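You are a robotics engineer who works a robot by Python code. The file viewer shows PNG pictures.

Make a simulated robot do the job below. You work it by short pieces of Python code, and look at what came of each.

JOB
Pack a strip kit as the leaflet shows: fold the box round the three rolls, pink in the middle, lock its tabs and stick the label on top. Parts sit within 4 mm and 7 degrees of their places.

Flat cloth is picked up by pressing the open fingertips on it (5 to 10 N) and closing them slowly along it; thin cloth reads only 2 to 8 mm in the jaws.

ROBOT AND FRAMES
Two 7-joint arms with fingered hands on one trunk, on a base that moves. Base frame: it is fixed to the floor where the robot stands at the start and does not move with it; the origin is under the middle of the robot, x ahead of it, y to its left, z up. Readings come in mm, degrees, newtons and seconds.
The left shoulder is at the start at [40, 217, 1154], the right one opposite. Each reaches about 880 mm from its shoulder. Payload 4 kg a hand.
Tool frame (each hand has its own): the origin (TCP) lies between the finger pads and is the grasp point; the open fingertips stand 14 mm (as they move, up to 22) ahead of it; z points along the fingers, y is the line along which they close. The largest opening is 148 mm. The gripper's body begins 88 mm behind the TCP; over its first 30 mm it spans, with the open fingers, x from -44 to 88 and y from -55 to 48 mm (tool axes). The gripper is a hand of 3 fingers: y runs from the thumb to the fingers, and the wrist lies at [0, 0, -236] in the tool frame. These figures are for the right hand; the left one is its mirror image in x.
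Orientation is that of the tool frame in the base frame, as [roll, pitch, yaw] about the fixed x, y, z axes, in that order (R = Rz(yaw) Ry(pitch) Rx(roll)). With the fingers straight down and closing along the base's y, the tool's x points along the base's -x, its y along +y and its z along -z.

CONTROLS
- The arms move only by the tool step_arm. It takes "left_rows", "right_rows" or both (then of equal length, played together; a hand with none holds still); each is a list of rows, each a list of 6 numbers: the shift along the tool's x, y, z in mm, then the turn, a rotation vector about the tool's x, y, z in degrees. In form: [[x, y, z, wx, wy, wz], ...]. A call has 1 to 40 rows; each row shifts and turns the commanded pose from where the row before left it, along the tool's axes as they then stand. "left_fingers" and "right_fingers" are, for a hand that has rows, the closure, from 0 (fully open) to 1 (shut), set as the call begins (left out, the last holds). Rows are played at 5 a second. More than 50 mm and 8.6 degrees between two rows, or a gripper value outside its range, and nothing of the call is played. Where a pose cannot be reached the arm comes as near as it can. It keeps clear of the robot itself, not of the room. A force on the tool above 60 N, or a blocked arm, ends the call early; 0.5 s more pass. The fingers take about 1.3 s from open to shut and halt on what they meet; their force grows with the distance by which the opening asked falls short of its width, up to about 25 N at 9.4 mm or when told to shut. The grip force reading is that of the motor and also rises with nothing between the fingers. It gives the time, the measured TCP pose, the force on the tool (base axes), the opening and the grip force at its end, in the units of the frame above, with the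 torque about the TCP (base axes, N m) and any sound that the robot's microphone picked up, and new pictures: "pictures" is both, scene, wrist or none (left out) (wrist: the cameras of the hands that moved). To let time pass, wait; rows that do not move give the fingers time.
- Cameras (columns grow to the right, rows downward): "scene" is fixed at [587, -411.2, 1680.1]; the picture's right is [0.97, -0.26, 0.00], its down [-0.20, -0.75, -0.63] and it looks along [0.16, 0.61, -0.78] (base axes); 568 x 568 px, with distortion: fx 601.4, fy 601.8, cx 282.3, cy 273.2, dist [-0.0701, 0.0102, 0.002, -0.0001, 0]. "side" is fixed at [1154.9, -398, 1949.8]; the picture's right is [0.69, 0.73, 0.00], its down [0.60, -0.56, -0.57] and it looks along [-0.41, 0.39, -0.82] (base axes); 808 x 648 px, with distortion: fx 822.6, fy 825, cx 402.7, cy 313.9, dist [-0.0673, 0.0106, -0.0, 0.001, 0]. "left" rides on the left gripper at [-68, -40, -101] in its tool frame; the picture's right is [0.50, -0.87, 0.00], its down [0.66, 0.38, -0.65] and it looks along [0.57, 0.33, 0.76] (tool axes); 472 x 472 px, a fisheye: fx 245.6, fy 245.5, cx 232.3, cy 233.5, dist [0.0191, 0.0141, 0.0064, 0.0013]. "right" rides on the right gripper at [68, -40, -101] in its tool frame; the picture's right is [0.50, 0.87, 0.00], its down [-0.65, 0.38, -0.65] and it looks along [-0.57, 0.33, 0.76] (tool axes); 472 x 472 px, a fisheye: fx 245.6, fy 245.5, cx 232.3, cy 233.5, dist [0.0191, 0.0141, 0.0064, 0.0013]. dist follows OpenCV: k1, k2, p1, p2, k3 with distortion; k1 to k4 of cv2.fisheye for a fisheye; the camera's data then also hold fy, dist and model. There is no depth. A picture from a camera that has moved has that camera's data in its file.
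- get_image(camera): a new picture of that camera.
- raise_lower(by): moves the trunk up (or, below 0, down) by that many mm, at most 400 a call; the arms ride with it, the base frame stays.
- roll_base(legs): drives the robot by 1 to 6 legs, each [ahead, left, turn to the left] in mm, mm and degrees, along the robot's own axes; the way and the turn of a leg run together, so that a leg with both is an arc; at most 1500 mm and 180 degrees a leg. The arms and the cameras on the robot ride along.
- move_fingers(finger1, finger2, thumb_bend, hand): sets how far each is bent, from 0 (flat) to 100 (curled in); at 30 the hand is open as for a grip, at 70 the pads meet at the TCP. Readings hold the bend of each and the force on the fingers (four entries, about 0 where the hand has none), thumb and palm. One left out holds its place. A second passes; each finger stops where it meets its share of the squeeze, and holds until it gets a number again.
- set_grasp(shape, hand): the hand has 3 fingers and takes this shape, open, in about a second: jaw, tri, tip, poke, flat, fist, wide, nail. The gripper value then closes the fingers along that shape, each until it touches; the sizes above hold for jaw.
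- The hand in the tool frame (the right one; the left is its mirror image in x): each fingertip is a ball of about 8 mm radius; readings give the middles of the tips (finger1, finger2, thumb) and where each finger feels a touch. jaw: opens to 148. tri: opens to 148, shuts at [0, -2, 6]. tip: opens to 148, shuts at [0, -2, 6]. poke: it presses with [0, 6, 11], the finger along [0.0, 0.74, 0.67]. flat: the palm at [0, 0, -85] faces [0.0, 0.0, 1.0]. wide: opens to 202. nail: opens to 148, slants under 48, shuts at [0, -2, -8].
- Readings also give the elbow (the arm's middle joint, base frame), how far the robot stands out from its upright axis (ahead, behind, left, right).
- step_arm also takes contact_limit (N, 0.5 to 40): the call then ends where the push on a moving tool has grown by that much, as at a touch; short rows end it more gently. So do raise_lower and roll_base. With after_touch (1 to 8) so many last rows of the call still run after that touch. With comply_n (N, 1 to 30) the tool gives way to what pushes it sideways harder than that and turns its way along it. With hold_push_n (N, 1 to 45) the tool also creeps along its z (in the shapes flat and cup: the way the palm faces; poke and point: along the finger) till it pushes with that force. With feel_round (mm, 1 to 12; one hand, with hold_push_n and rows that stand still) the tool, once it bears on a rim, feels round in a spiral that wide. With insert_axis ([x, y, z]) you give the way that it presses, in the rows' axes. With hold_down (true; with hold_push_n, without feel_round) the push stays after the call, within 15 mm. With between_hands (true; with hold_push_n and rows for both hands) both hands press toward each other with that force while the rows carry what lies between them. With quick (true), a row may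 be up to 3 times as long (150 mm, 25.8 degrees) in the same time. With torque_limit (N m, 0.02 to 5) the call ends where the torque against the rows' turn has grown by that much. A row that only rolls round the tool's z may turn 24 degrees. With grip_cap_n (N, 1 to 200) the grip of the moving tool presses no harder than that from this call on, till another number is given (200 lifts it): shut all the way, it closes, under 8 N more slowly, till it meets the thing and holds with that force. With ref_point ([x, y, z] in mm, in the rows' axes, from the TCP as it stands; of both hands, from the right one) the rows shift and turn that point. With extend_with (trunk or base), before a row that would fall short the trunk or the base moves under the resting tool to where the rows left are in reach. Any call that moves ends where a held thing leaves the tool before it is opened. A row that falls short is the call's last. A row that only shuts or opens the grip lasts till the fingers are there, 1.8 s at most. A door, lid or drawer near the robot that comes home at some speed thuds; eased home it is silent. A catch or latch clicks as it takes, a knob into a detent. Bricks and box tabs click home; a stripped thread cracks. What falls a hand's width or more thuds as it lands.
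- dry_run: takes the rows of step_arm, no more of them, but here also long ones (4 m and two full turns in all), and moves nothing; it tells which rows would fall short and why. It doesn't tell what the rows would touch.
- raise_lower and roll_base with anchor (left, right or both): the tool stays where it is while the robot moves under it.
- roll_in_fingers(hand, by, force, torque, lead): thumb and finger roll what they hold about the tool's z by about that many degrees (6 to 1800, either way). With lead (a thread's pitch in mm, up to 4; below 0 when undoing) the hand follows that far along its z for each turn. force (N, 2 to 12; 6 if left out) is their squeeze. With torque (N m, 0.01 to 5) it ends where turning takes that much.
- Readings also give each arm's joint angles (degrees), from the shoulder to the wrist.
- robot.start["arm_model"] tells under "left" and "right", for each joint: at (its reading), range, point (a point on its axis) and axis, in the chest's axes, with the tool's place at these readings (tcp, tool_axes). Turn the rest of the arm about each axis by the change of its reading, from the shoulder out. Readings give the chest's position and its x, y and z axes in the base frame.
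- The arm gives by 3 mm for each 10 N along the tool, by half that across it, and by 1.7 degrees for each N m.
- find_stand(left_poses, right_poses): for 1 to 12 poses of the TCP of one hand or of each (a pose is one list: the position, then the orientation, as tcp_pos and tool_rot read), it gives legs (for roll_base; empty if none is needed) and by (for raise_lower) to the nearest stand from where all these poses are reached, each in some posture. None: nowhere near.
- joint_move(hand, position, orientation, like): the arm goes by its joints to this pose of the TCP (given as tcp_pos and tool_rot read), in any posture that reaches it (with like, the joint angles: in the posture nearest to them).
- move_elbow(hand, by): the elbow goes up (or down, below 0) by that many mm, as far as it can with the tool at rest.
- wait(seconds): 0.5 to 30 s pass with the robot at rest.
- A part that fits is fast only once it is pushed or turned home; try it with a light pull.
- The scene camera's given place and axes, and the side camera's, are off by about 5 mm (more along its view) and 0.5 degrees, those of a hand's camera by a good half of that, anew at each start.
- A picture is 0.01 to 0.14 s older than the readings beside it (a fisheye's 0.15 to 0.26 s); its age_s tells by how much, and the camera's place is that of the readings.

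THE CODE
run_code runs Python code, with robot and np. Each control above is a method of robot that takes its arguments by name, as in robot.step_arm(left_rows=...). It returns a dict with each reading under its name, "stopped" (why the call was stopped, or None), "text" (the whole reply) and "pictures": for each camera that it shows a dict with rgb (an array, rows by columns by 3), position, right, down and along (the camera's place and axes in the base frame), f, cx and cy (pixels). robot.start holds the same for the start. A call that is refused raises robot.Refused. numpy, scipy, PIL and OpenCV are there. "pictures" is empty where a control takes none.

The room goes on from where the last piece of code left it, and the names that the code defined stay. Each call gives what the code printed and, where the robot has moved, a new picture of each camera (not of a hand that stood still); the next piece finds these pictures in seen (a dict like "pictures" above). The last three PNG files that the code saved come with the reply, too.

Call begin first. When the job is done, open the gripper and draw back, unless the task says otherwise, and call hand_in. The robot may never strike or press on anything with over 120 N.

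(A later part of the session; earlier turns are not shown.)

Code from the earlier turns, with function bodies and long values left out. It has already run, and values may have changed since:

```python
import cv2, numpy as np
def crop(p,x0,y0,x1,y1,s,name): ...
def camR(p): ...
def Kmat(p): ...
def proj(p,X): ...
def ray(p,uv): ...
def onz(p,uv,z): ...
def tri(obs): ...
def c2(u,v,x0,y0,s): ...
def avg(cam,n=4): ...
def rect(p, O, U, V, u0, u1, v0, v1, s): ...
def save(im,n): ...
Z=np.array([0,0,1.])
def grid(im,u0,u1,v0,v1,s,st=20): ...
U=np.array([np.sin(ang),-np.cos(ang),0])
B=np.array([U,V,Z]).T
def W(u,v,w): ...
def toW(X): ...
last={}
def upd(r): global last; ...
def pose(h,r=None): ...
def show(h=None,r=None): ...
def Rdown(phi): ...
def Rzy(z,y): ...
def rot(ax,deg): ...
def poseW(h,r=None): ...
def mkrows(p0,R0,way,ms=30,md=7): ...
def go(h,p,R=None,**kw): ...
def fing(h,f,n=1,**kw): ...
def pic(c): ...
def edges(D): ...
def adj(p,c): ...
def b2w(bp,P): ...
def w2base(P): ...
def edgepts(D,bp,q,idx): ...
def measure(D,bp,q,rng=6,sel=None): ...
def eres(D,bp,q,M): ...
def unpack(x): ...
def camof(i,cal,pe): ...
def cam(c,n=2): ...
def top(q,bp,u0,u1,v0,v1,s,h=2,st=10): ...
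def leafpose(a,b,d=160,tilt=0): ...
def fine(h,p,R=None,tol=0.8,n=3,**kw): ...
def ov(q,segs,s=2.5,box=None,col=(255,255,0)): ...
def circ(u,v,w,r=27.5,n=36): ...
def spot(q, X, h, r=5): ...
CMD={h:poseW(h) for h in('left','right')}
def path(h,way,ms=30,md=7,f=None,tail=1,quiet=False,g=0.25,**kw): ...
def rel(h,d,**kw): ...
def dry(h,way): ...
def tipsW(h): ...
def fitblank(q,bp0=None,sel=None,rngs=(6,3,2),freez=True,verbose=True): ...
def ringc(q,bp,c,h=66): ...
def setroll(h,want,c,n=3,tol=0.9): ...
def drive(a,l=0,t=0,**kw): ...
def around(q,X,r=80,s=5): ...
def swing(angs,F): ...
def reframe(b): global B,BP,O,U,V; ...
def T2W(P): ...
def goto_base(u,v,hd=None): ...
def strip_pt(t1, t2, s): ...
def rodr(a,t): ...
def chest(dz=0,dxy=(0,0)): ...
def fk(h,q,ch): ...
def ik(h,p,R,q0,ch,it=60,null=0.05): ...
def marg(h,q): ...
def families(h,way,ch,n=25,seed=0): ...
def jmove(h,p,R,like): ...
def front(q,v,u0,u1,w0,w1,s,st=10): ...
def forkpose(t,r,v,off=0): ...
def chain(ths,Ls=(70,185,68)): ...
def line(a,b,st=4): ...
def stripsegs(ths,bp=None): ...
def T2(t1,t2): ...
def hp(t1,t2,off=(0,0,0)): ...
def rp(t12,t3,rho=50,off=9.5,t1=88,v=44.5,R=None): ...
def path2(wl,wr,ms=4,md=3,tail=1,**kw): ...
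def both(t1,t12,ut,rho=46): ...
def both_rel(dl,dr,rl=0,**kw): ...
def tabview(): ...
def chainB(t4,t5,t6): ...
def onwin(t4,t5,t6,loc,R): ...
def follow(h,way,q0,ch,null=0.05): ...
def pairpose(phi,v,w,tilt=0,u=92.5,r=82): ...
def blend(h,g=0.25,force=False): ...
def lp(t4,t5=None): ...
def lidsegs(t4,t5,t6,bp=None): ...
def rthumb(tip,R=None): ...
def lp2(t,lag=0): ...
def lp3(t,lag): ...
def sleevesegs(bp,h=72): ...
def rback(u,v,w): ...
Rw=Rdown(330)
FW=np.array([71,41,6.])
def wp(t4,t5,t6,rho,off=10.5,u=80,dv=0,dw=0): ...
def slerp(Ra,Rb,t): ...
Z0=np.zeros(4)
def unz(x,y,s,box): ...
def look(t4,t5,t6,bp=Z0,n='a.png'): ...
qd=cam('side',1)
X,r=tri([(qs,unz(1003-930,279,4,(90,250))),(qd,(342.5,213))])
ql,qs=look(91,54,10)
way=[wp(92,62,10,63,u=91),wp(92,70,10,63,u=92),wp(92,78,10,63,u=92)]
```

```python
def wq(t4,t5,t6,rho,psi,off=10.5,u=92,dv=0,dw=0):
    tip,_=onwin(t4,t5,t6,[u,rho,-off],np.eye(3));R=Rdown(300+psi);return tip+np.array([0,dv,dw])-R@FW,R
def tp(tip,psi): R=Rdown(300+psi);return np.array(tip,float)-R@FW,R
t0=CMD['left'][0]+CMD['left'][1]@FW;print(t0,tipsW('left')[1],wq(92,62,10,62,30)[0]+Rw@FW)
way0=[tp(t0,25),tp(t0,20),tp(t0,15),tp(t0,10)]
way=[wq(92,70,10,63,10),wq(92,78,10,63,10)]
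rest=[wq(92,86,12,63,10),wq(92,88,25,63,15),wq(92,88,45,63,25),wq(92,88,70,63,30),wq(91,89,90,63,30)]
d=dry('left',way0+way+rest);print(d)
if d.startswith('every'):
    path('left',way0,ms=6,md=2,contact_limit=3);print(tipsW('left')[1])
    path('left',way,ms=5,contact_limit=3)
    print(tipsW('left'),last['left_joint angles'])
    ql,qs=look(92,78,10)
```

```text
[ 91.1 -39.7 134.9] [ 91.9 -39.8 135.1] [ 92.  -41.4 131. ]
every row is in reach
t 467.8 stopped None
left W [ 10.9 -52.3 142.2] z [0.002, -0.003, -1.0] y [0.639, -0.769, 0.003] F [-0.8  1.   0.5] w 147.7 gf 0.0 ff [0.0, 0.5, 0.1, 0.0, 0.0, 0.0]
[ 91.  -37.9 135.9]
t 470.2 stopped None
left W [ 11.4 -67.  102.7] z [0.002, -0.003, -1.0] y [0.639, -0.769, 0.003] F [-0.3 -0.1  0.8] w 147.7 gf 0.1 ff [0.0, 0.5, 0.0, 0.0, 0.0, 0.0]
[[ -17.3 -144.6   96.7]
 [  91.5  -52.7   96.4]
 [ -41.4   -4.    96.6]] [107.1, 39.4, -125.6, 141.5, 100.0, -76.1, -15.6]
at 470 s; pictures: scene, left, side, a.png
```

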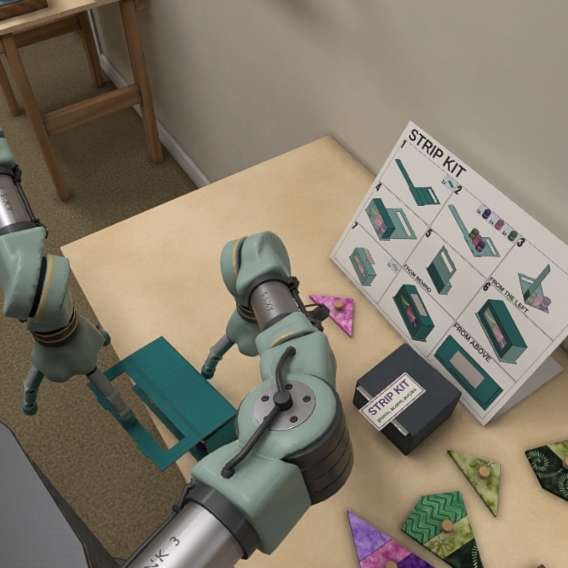

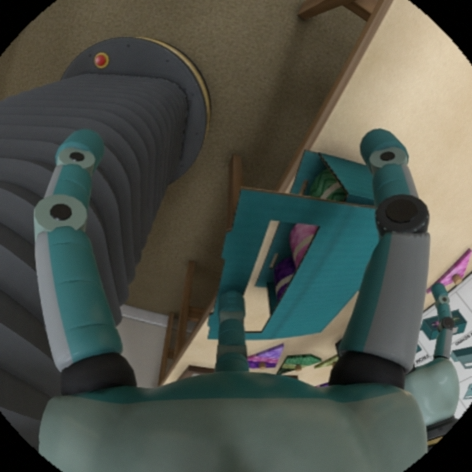

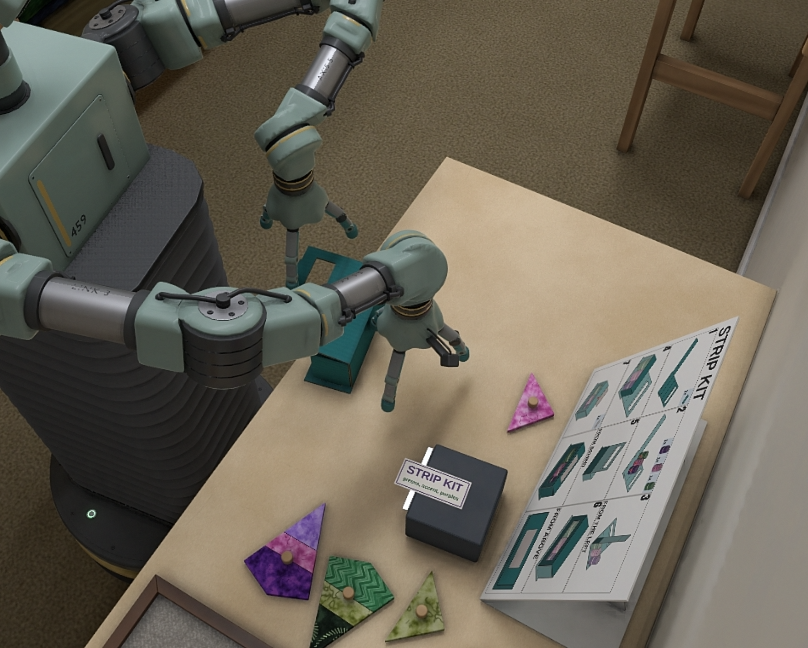

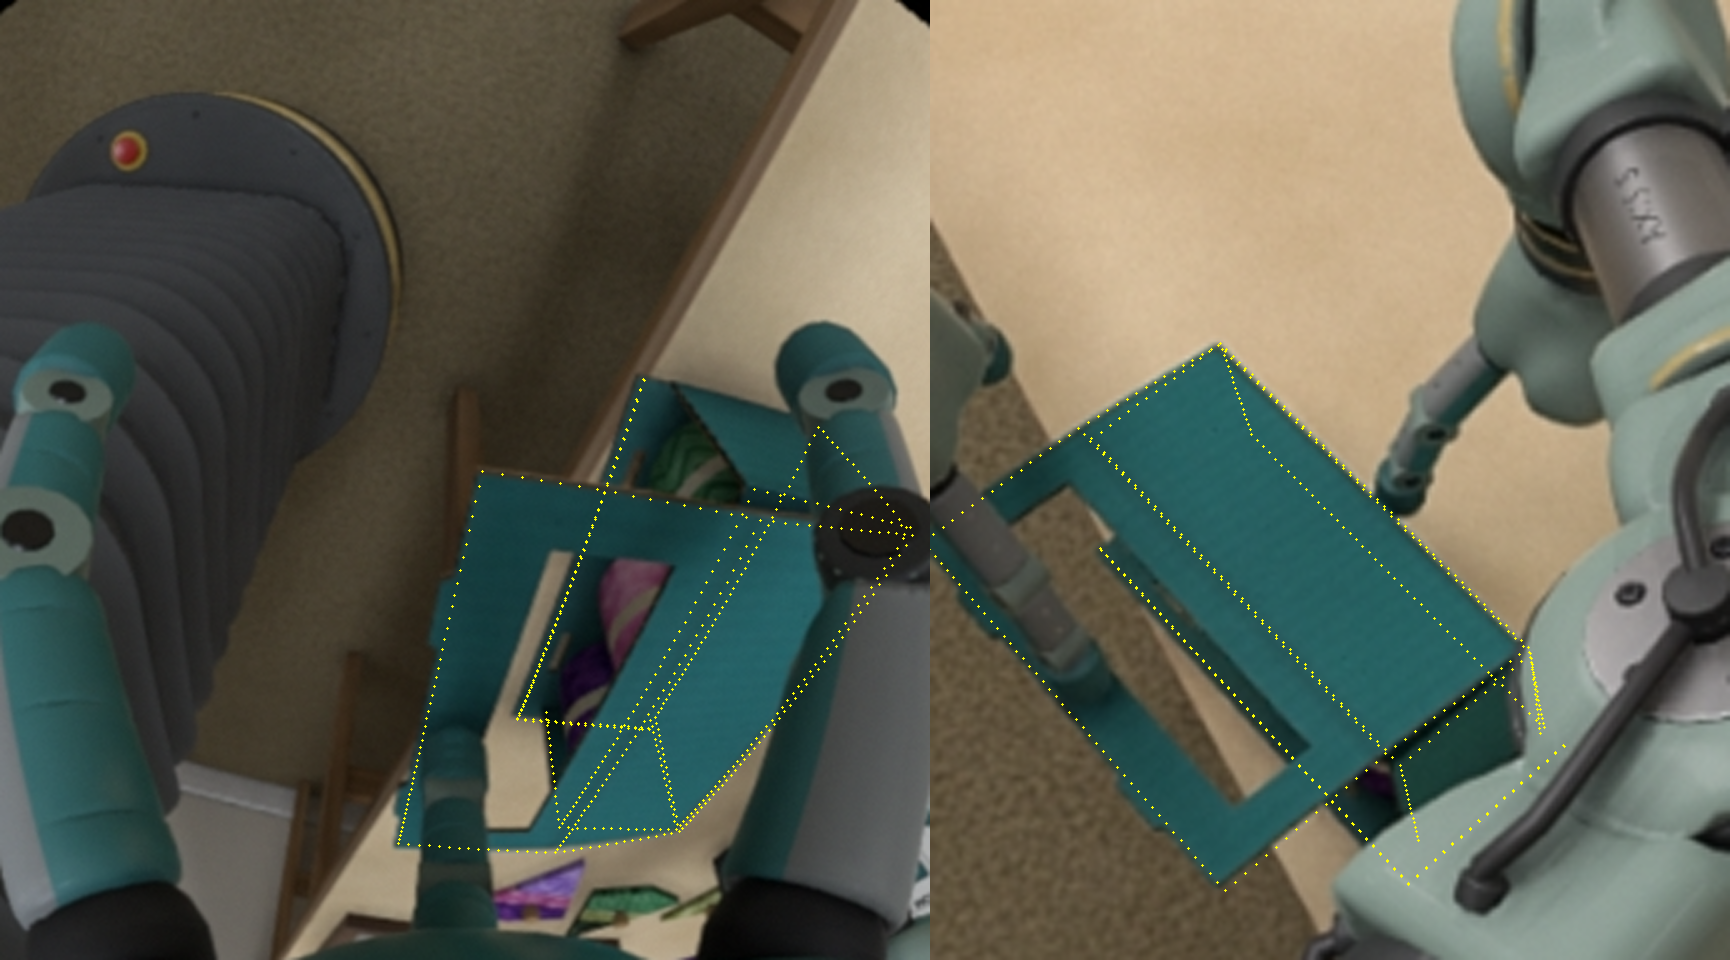

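```python
way=[wq(92,86,12,63,10),wq(92,88,18,63,12),wq(92,88,26,64,15),wq(92,88,35,64,20),wq(92,88,45,65,25)]
d=dry('left',way);print(d)
if d.startswith('every'):
    path('left',way,ms=4,md=2,contact_limit=4)
    print(tipsW('left'),last['left_joint angles']);show('right')
    ql,qs=look(92,88,45)
```

```text
every row is in reach
t 474.2 stopped None
left W [ 16.4 -77.5  41.5] z [-0.001, 0.001, -1.0] y [0.817, -0.576, -0.002] F [ 0.2 -1.4  2. ] w 147.9 gf 0.1 ff [0.0, 1.7, 0.1, 0.0, 0.0, 0.0]
[[   8.9 -159.9   35.3]
 [  89.9  -42.8   35. ]
 [ -51.   -30.5   35.8]] [96.3, 36.8, -128.0, 139.8, 87.0, -76.6, 6.2]
t 474.2 stopped None
right W [145.3 156.9  65.4] z [0.001, -0.005, -1.0] y [0.424, -0.906, 0.005] F [0.1 0.  0.3] w 146.9 gf 0.0 ff [0.0, 0.0, 0.0, 0.0, 0.1, 0.1]
at 474 s; pictures: scene, left, side, a.png
```

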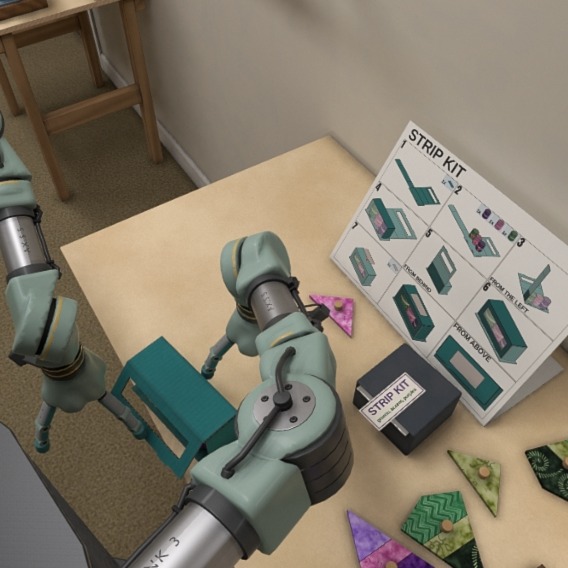

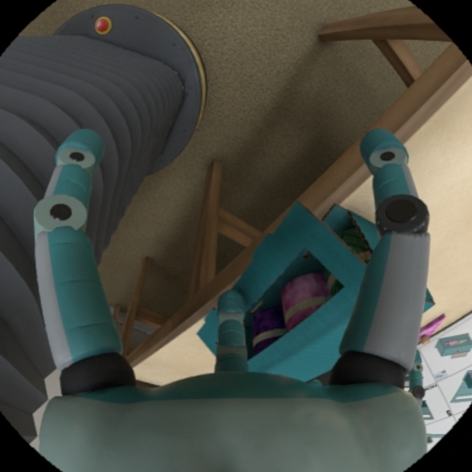

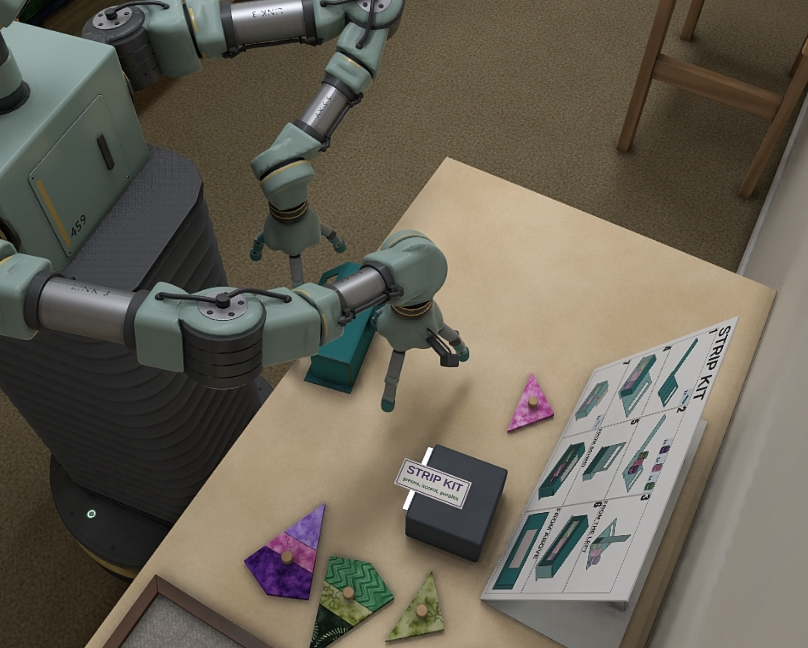

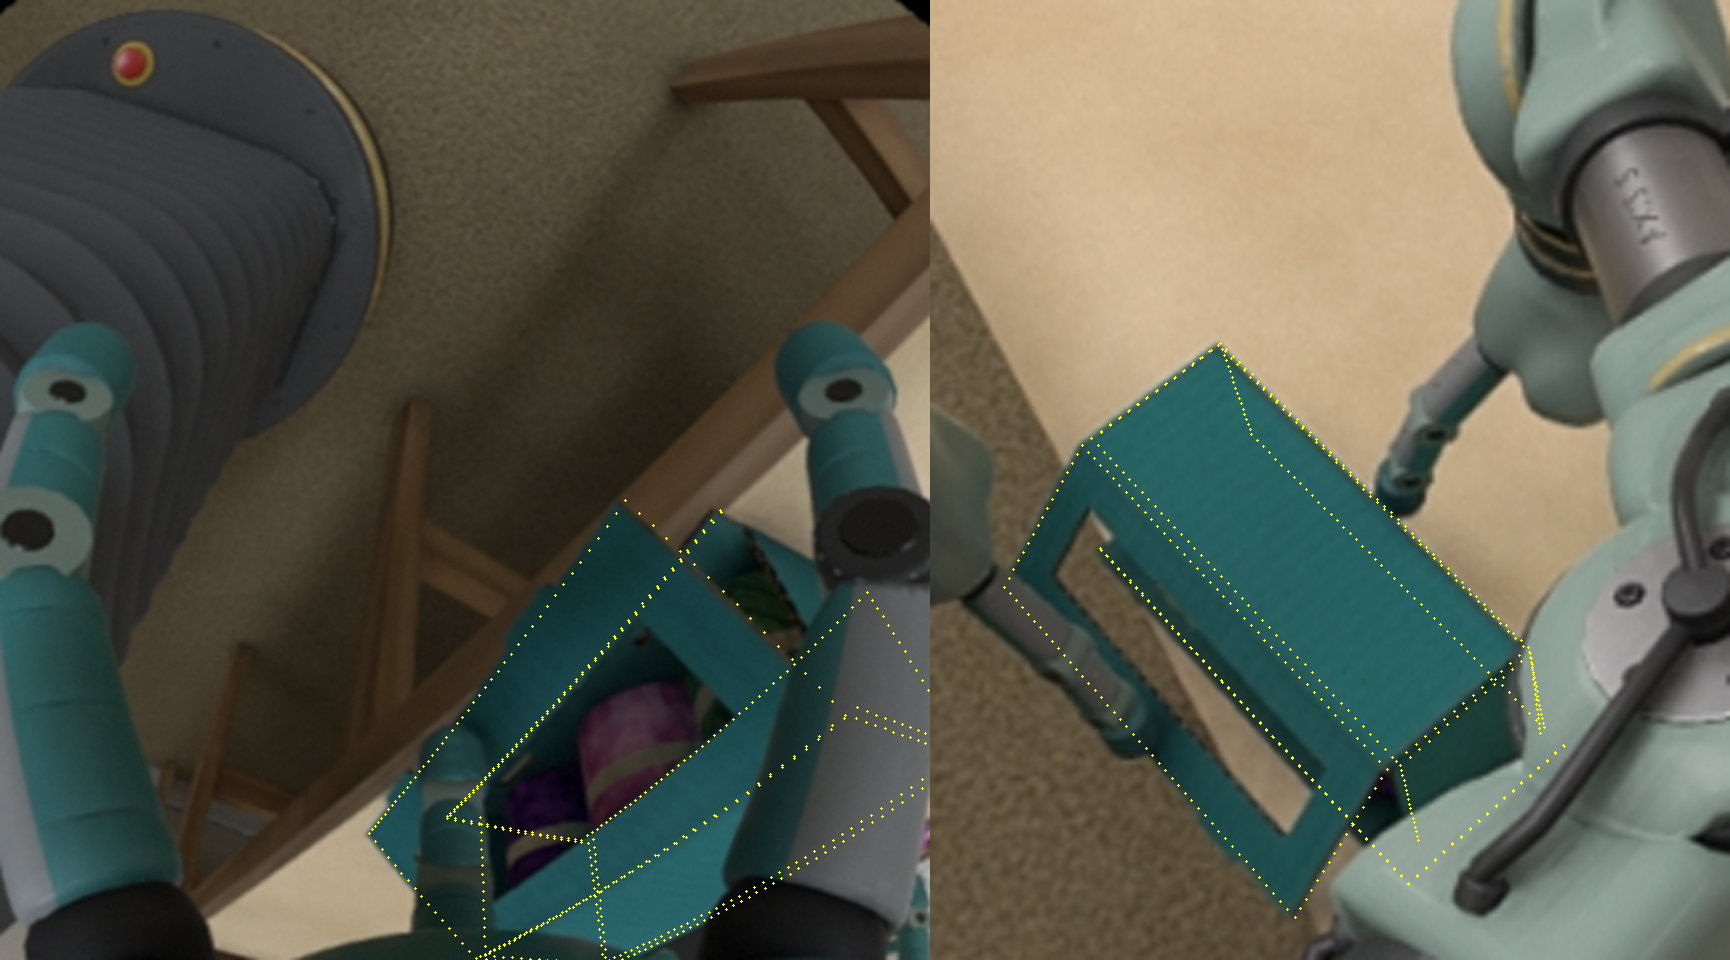

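```python
way=[wq(92,88,52,65.5,27),wq(92,88,60,66,29),tp([92,-24,19.5],30)]
print([np.round(p+R@FW,1) for p,R in way])
d=dry('left',way);print(d)
def look2(t4,t5,t6,bp=Z0,n='a.png'):
    ql=cam('left',1);qs=cam('scene',1);qd=cam('side',2);qr=cam('right',1);segs=lidsegs(t4,t5,t6,bp)
    a=ov(ql,segs,4,(180,170,420,400));b=ov(qs,segs,5,(100,310,260,494))
    save(np.hstack([a,b]),n)
    save(np.hstack([ov(qd,segs,7,(280,310,390,410)),ov(qr,segs,3.5,(150,190,400,390))]),'b.png');return ql,qs
if d.startswith('every'):
    path('left',way,ms=3,md=2,contact_limit=4)
    print(tipsW('left'),last['left_joint angles']);show('right')
    ql,qs=look2(91,87,72)
```

```text
[array([ 92. , -40.1,  29.1]), array([ 92. , -33.6,  22.3]), array([ 92. , -24. ,  19.5])]
every row is in reach
t 476.7 stopped None
left W [ 20.8 -64.9  24.5] z [-0.0, 0.0, -1.0] y [0.865, -0.502, -0.0] F [-0.1 -1.1  1. ] w 147.8 gf 0.1 ff [0.1, 1.4, 0.0, 0.1, 0.1, 0.1]
[[  20.7 -147.6   18.4]
 [  91.   -23.7   18.1]
 [ -50.5  -24.    18.7]] [93.8, 36.3, -127.7, 135.5, 86.0, -75.2, 8.1]
t 476.7 stopped None
right W [145.2 156.8  65.5] z [0.001, -0.005, -1.0] y [0.424, -0.906, 0.005] F [-0.   0.1 -0.2] w 146.9 gf 0.0 ff [0.0, 0.1, 0.0, 0.0, 0.0, 0.1]
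at 477 s; pictures: scene, left, side, a.png, b.png
```

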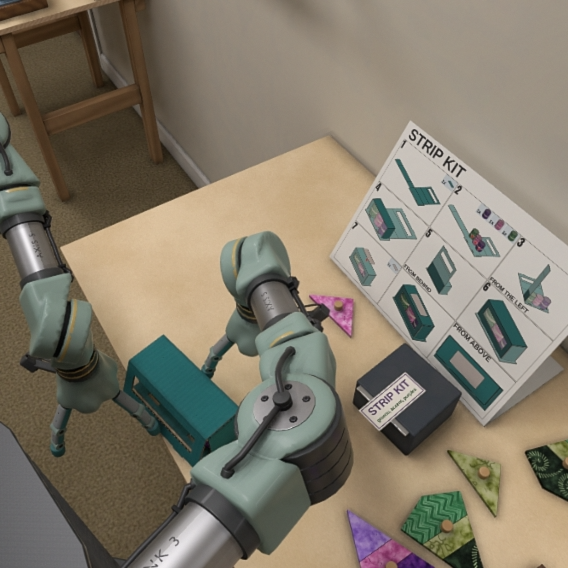

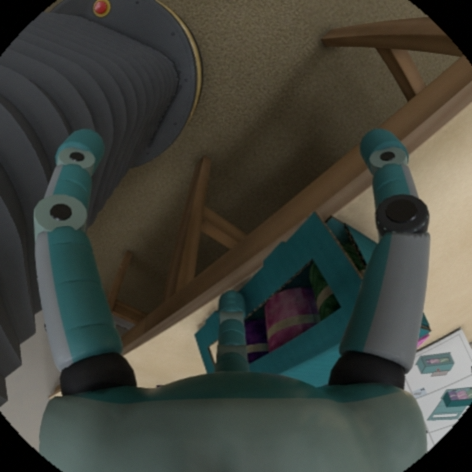

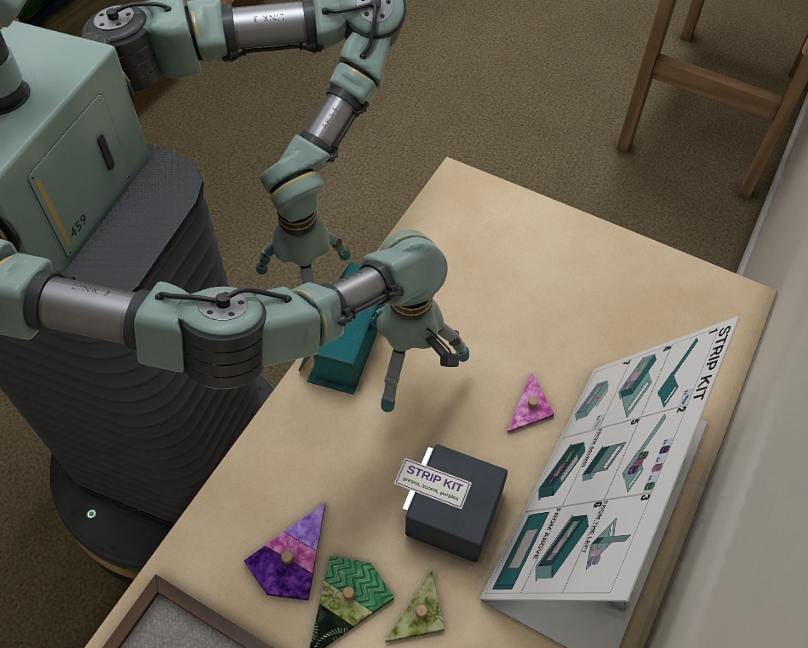

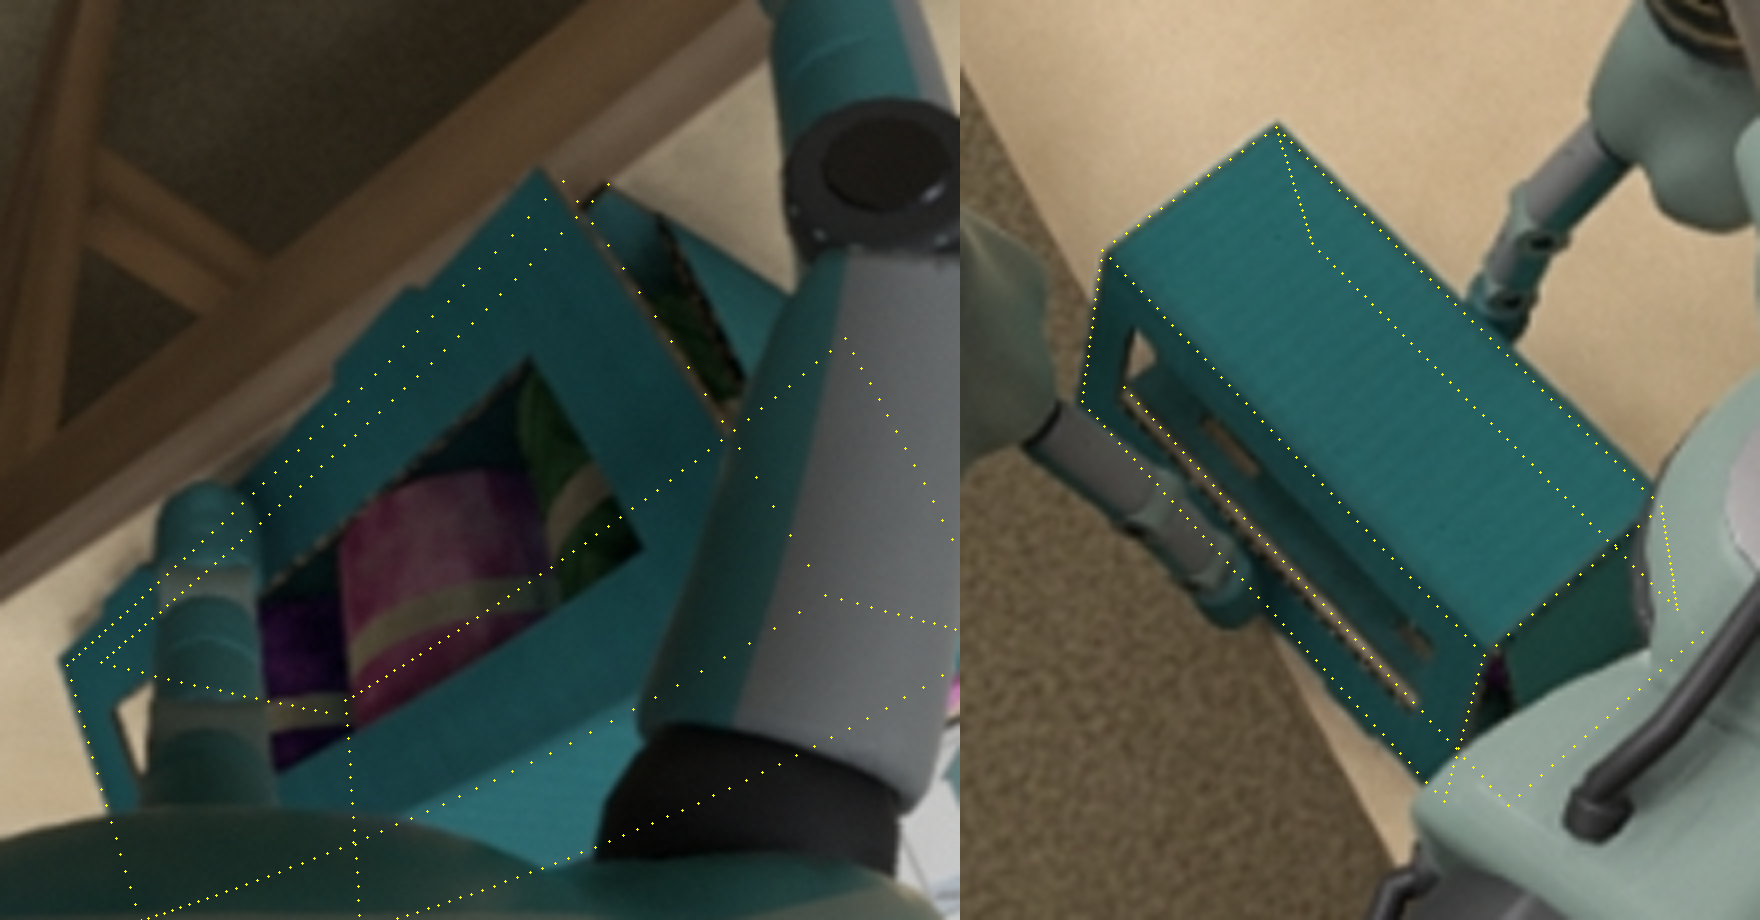

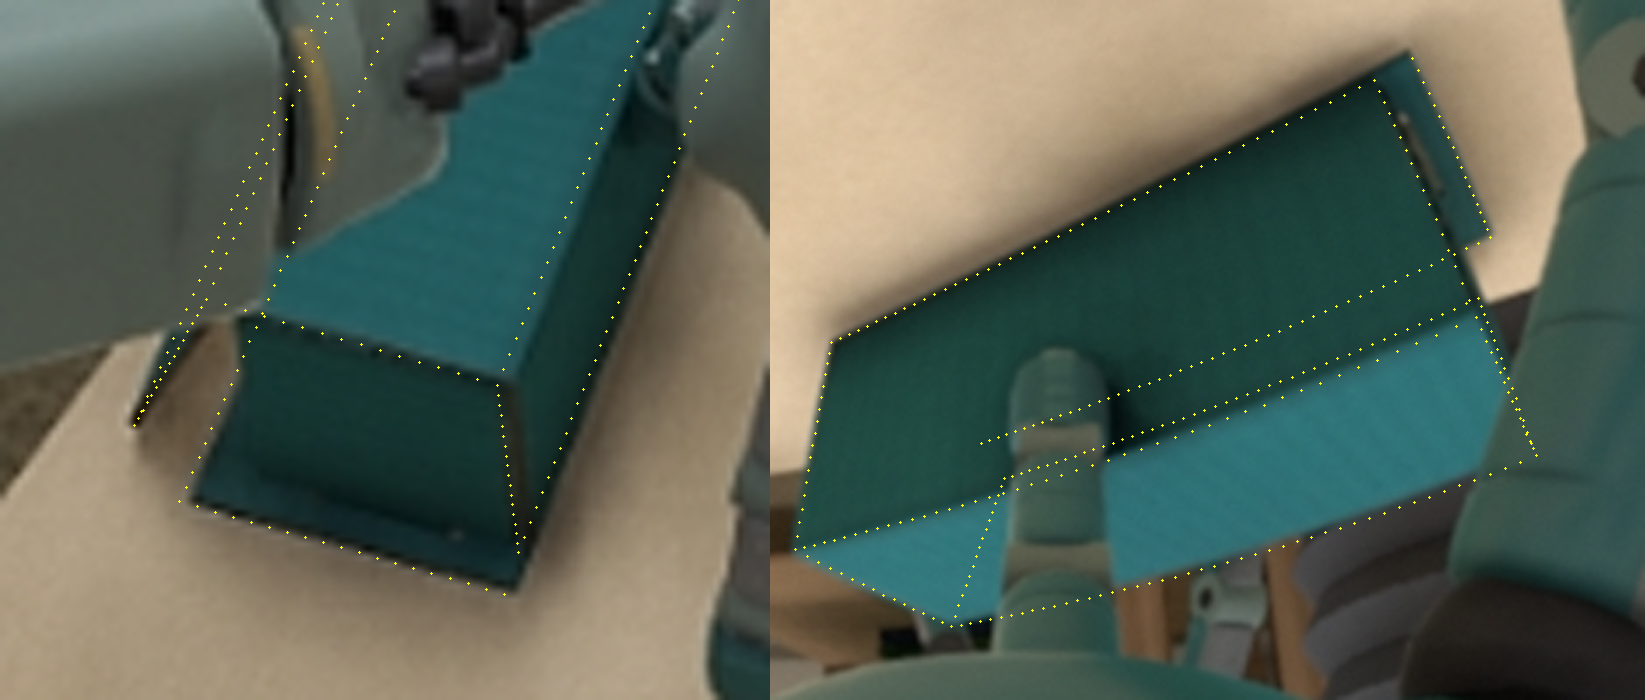

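```python
path('left',[tp([92,-17,20.5],30),tp([92,-11,22],30)],ms=2,md=2,contact_limit=3)
print(tipsW('left')[1]);show('right')
bpx=np.array([0,2.5,0,0])
ql,qs=look2(90,85,85,bpx)
```

```text
t 478.8 stopped None
left W [ 20.5 -50.9  27.6] z [-0.003, -0.002, -1.0] y [0.864, -0.503, -0.002] F [-1.  -1.5 -0.6] w 147.9 gf 0.1 ff [0.1, 1.4, 0.1, 0.0, 0.0, 0.1]
[90.8 -9.9 20.9]
t 478.8 stopped None
right W [145.3 157.1  65.4] z [0.001, -0.005, -1.0] y [0.423, -0.906, 0.005] F [ 0.1  1.1 -0.2] w 146.9 gf 0.0 ff [0.0, 1.0, 0.0, 0.1, 0.0, 0.0]
at 479 s; pictures: scene, left, side, a.png, b.png
```

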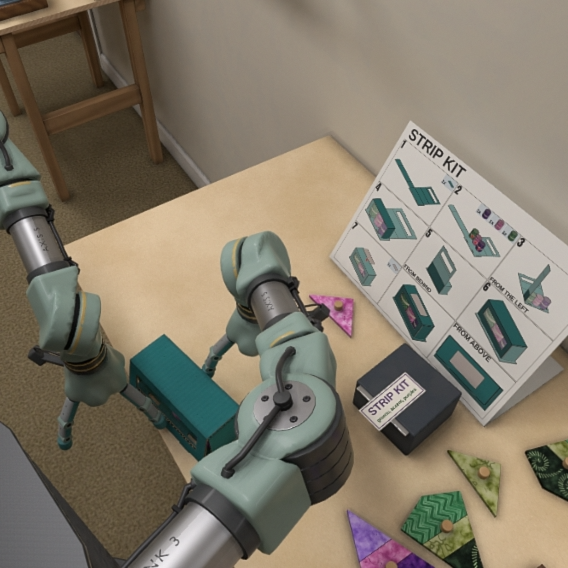

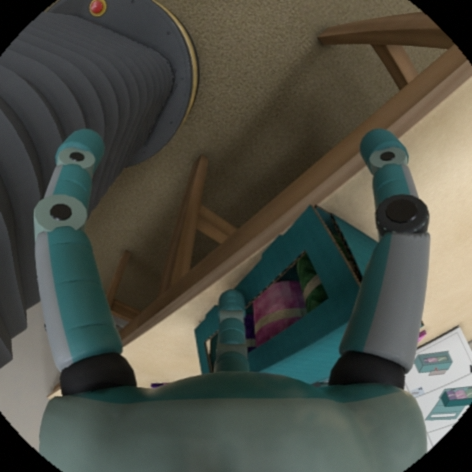

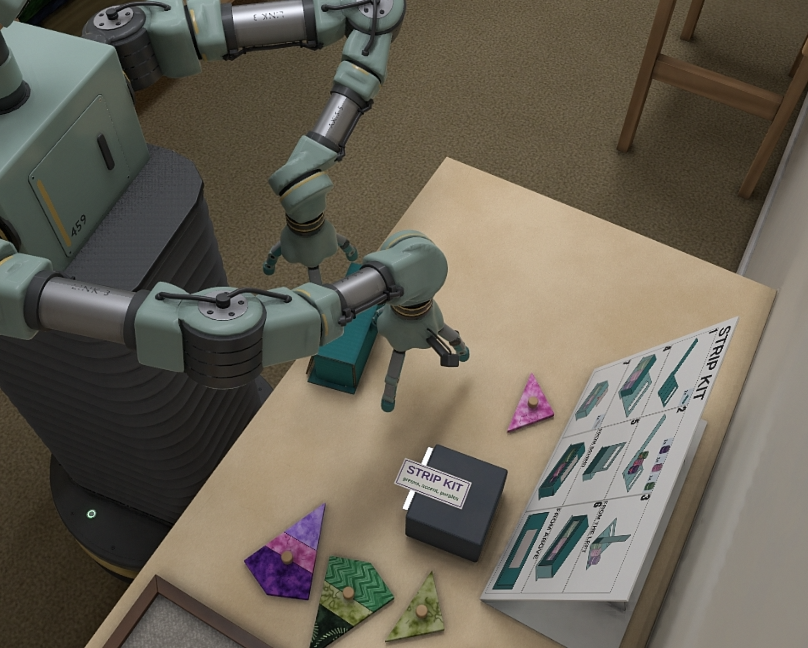

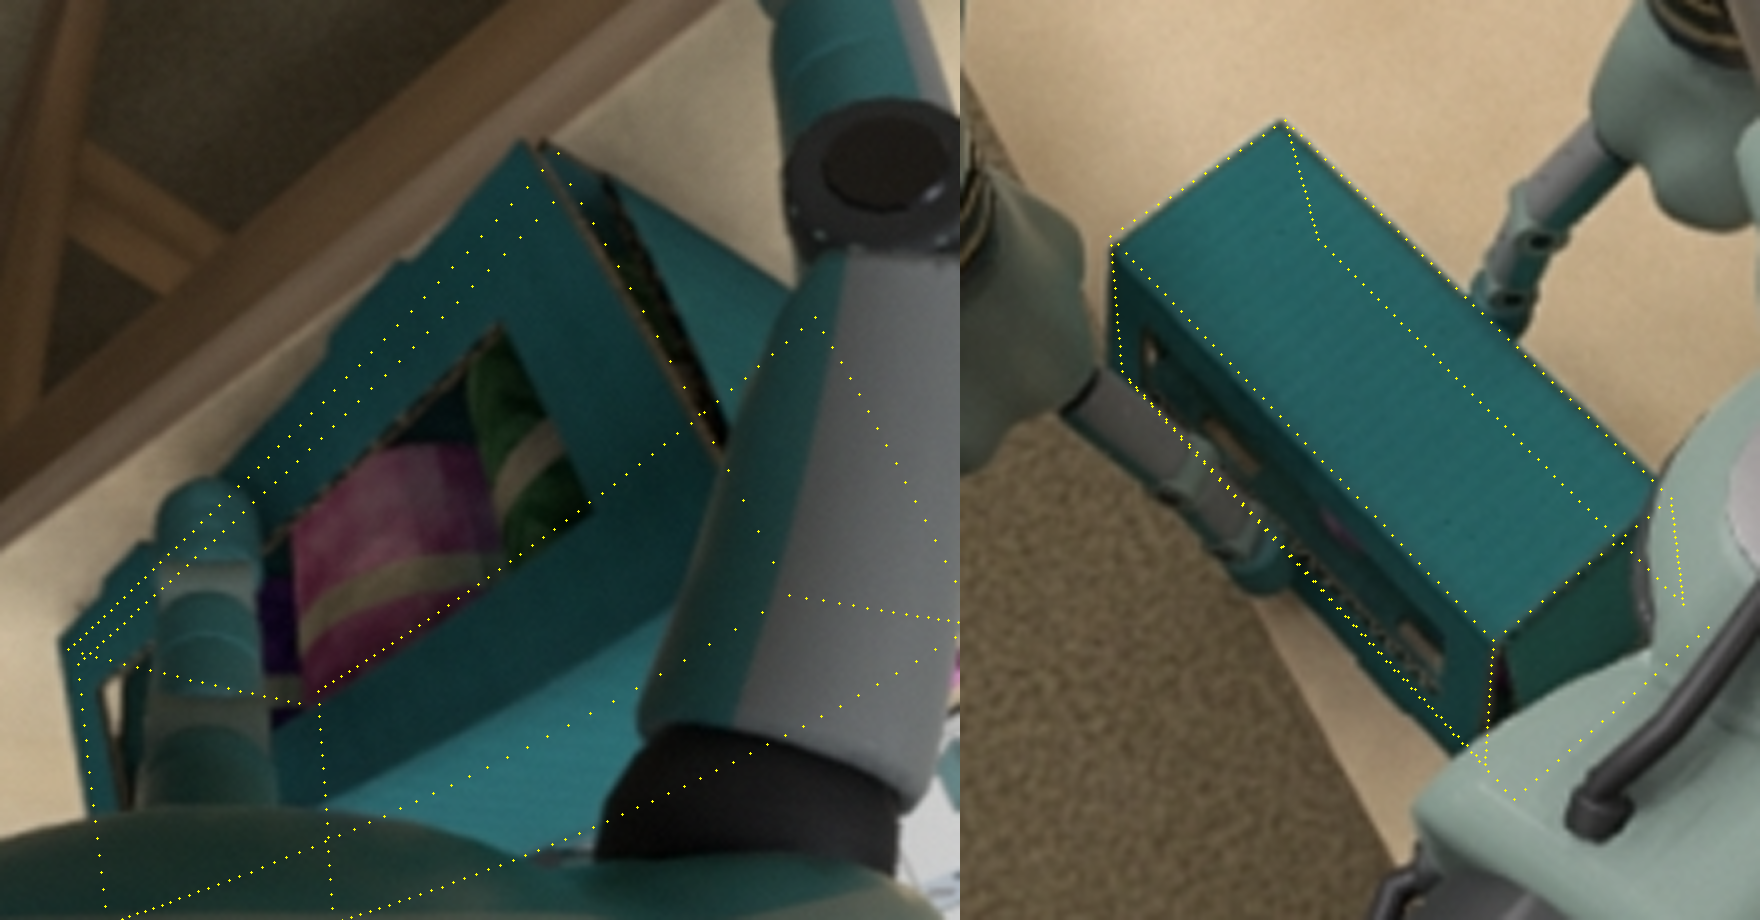

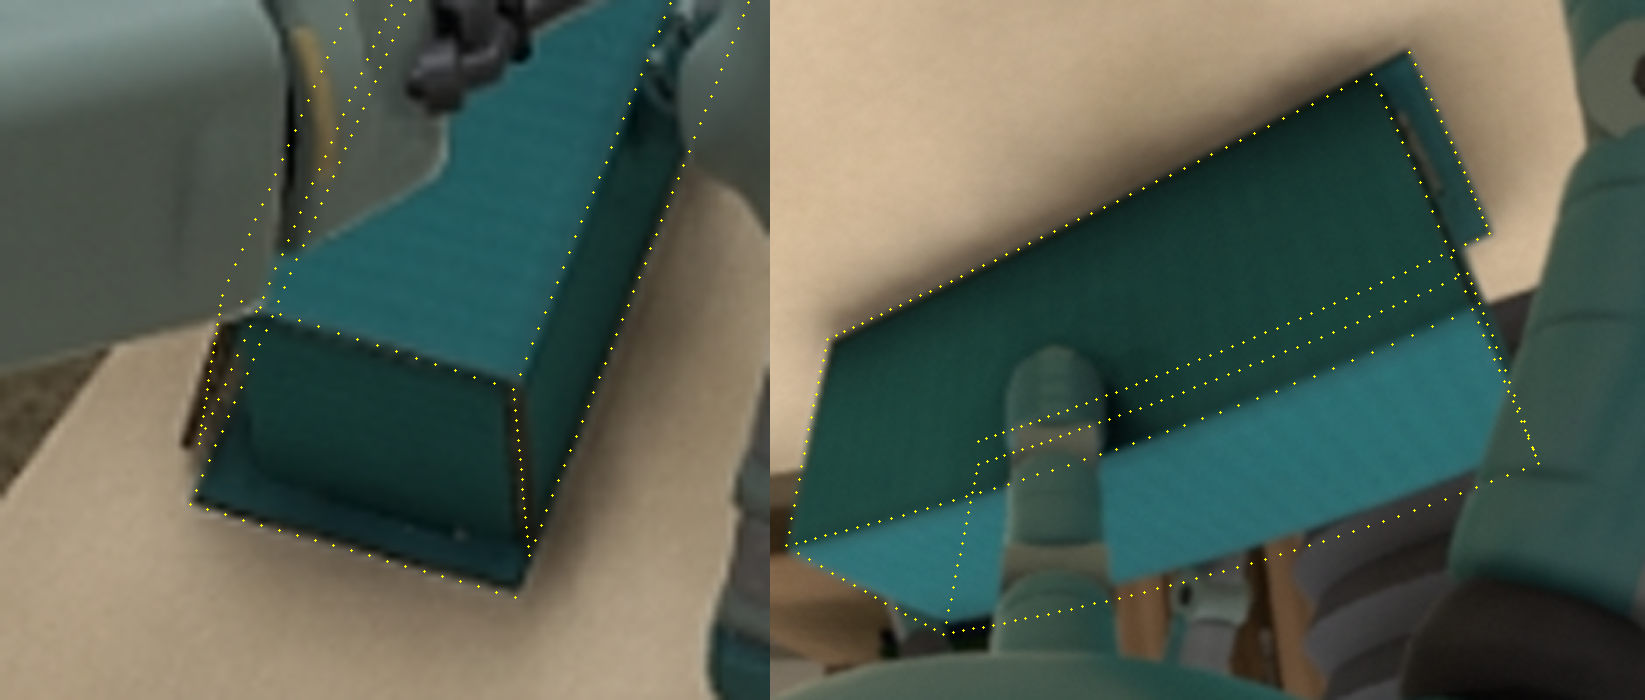

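```python
def onu(q,uv,u):
    o=toW(q['position']);d=B.T@ray(q,uv);return o+d*(u-o[0])/d[0]
qd=cam('side',4);ql=cam('left',2)
print('R win bottom',onu(qd,unz(186,447,7,(280,310)),185),'base FR',onu(qd,unz(190,500,7,(280,310)),196),'hinge6',onu(qd,unz(225,322,7,(280,310)),185),'hinge5',onu(qd,unz(518,380,7,(280,310)),185))
print('L win bottom',onu(ql,unz(525,140,4,(180,170)),0),'base FL',onu(ql,unz(543,140,4,(180,170)),0))
def bright(im,g=0.6): return (255*(im/255.)**g).astype(np.uint8)
a=bright(ov(ql,[],8,(240,190,350,300)));b=bright(ov(qd,[],11,(295,330,365,410)))
save(np.hstack([a,b]),'a.png')
```

```text
R win bottom [185.   -2.1   6.4] base FR [196.    2.8   2.9] hinge6 [185.   13.4  68.6] hinge5 [185.   82.3  78.7]
L win bottom [ 0.  -6.   3.8] base FL [ 0.  -0.5 -0.4]
at 479 s; pictures: a.png
```

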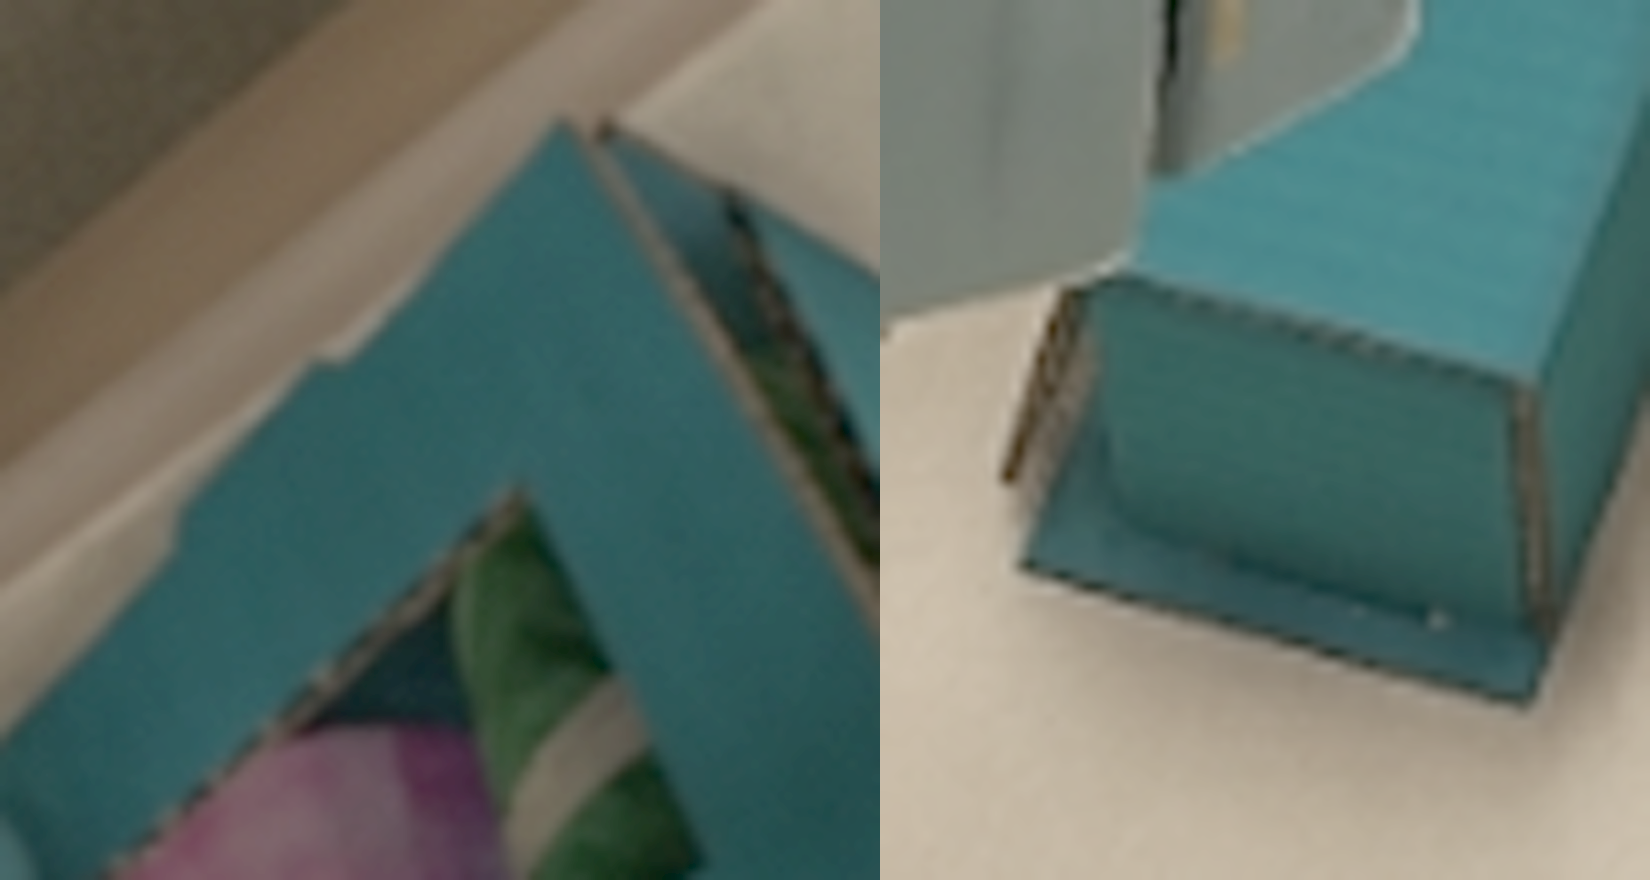

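```python
qd0,ql0=qd,ql
path('left',[tp([92,-10,25],30)],ms=1.5,md=2,contact_limit=3)
print(tipsW('left')[1]);show('right')
qd=cam('side',4);ql=cam('left',2);qs=cam('scene',3)
a=bright(ov(ql,[],8,(240,190,350,300)));b=bright(ov(qd,[],11,(295,330,365,410)))
save(np.hstack([a,b]),'a.png')
save(np.hstack([bright(rect(q,W(0,-3,0),U,Z,-15,120,-10,60,6)) for q in (ql0,ql)]),'b.png')
```

```text
t 480.0 stopped None
left W [ 22.1 -50.4  31.2] z [-0.002, -0.001, -1.0] y [0.864, -0.503, -0.002] F [ 0.1 -1.2 -0.2] w 147.9 gf 0.1 ff [0.0, 1.3, 0.1, 0.0, 0.1, 0.0]
[92.4 -9.4 24.6]
t 480.0 stopped None
right W [144.4 157.4  65.9] z [0.002, -0.005, -1.0] y [0.423, -0.906, 0.005] F [ 0.1  2.  -0.3] w 147.1 gf 0.1 ff [0.0, 1.9, 0.1, 0.0, 0.1, 0.0]
at 480 s; pictures: scene, left, side, a.png, b.png
```

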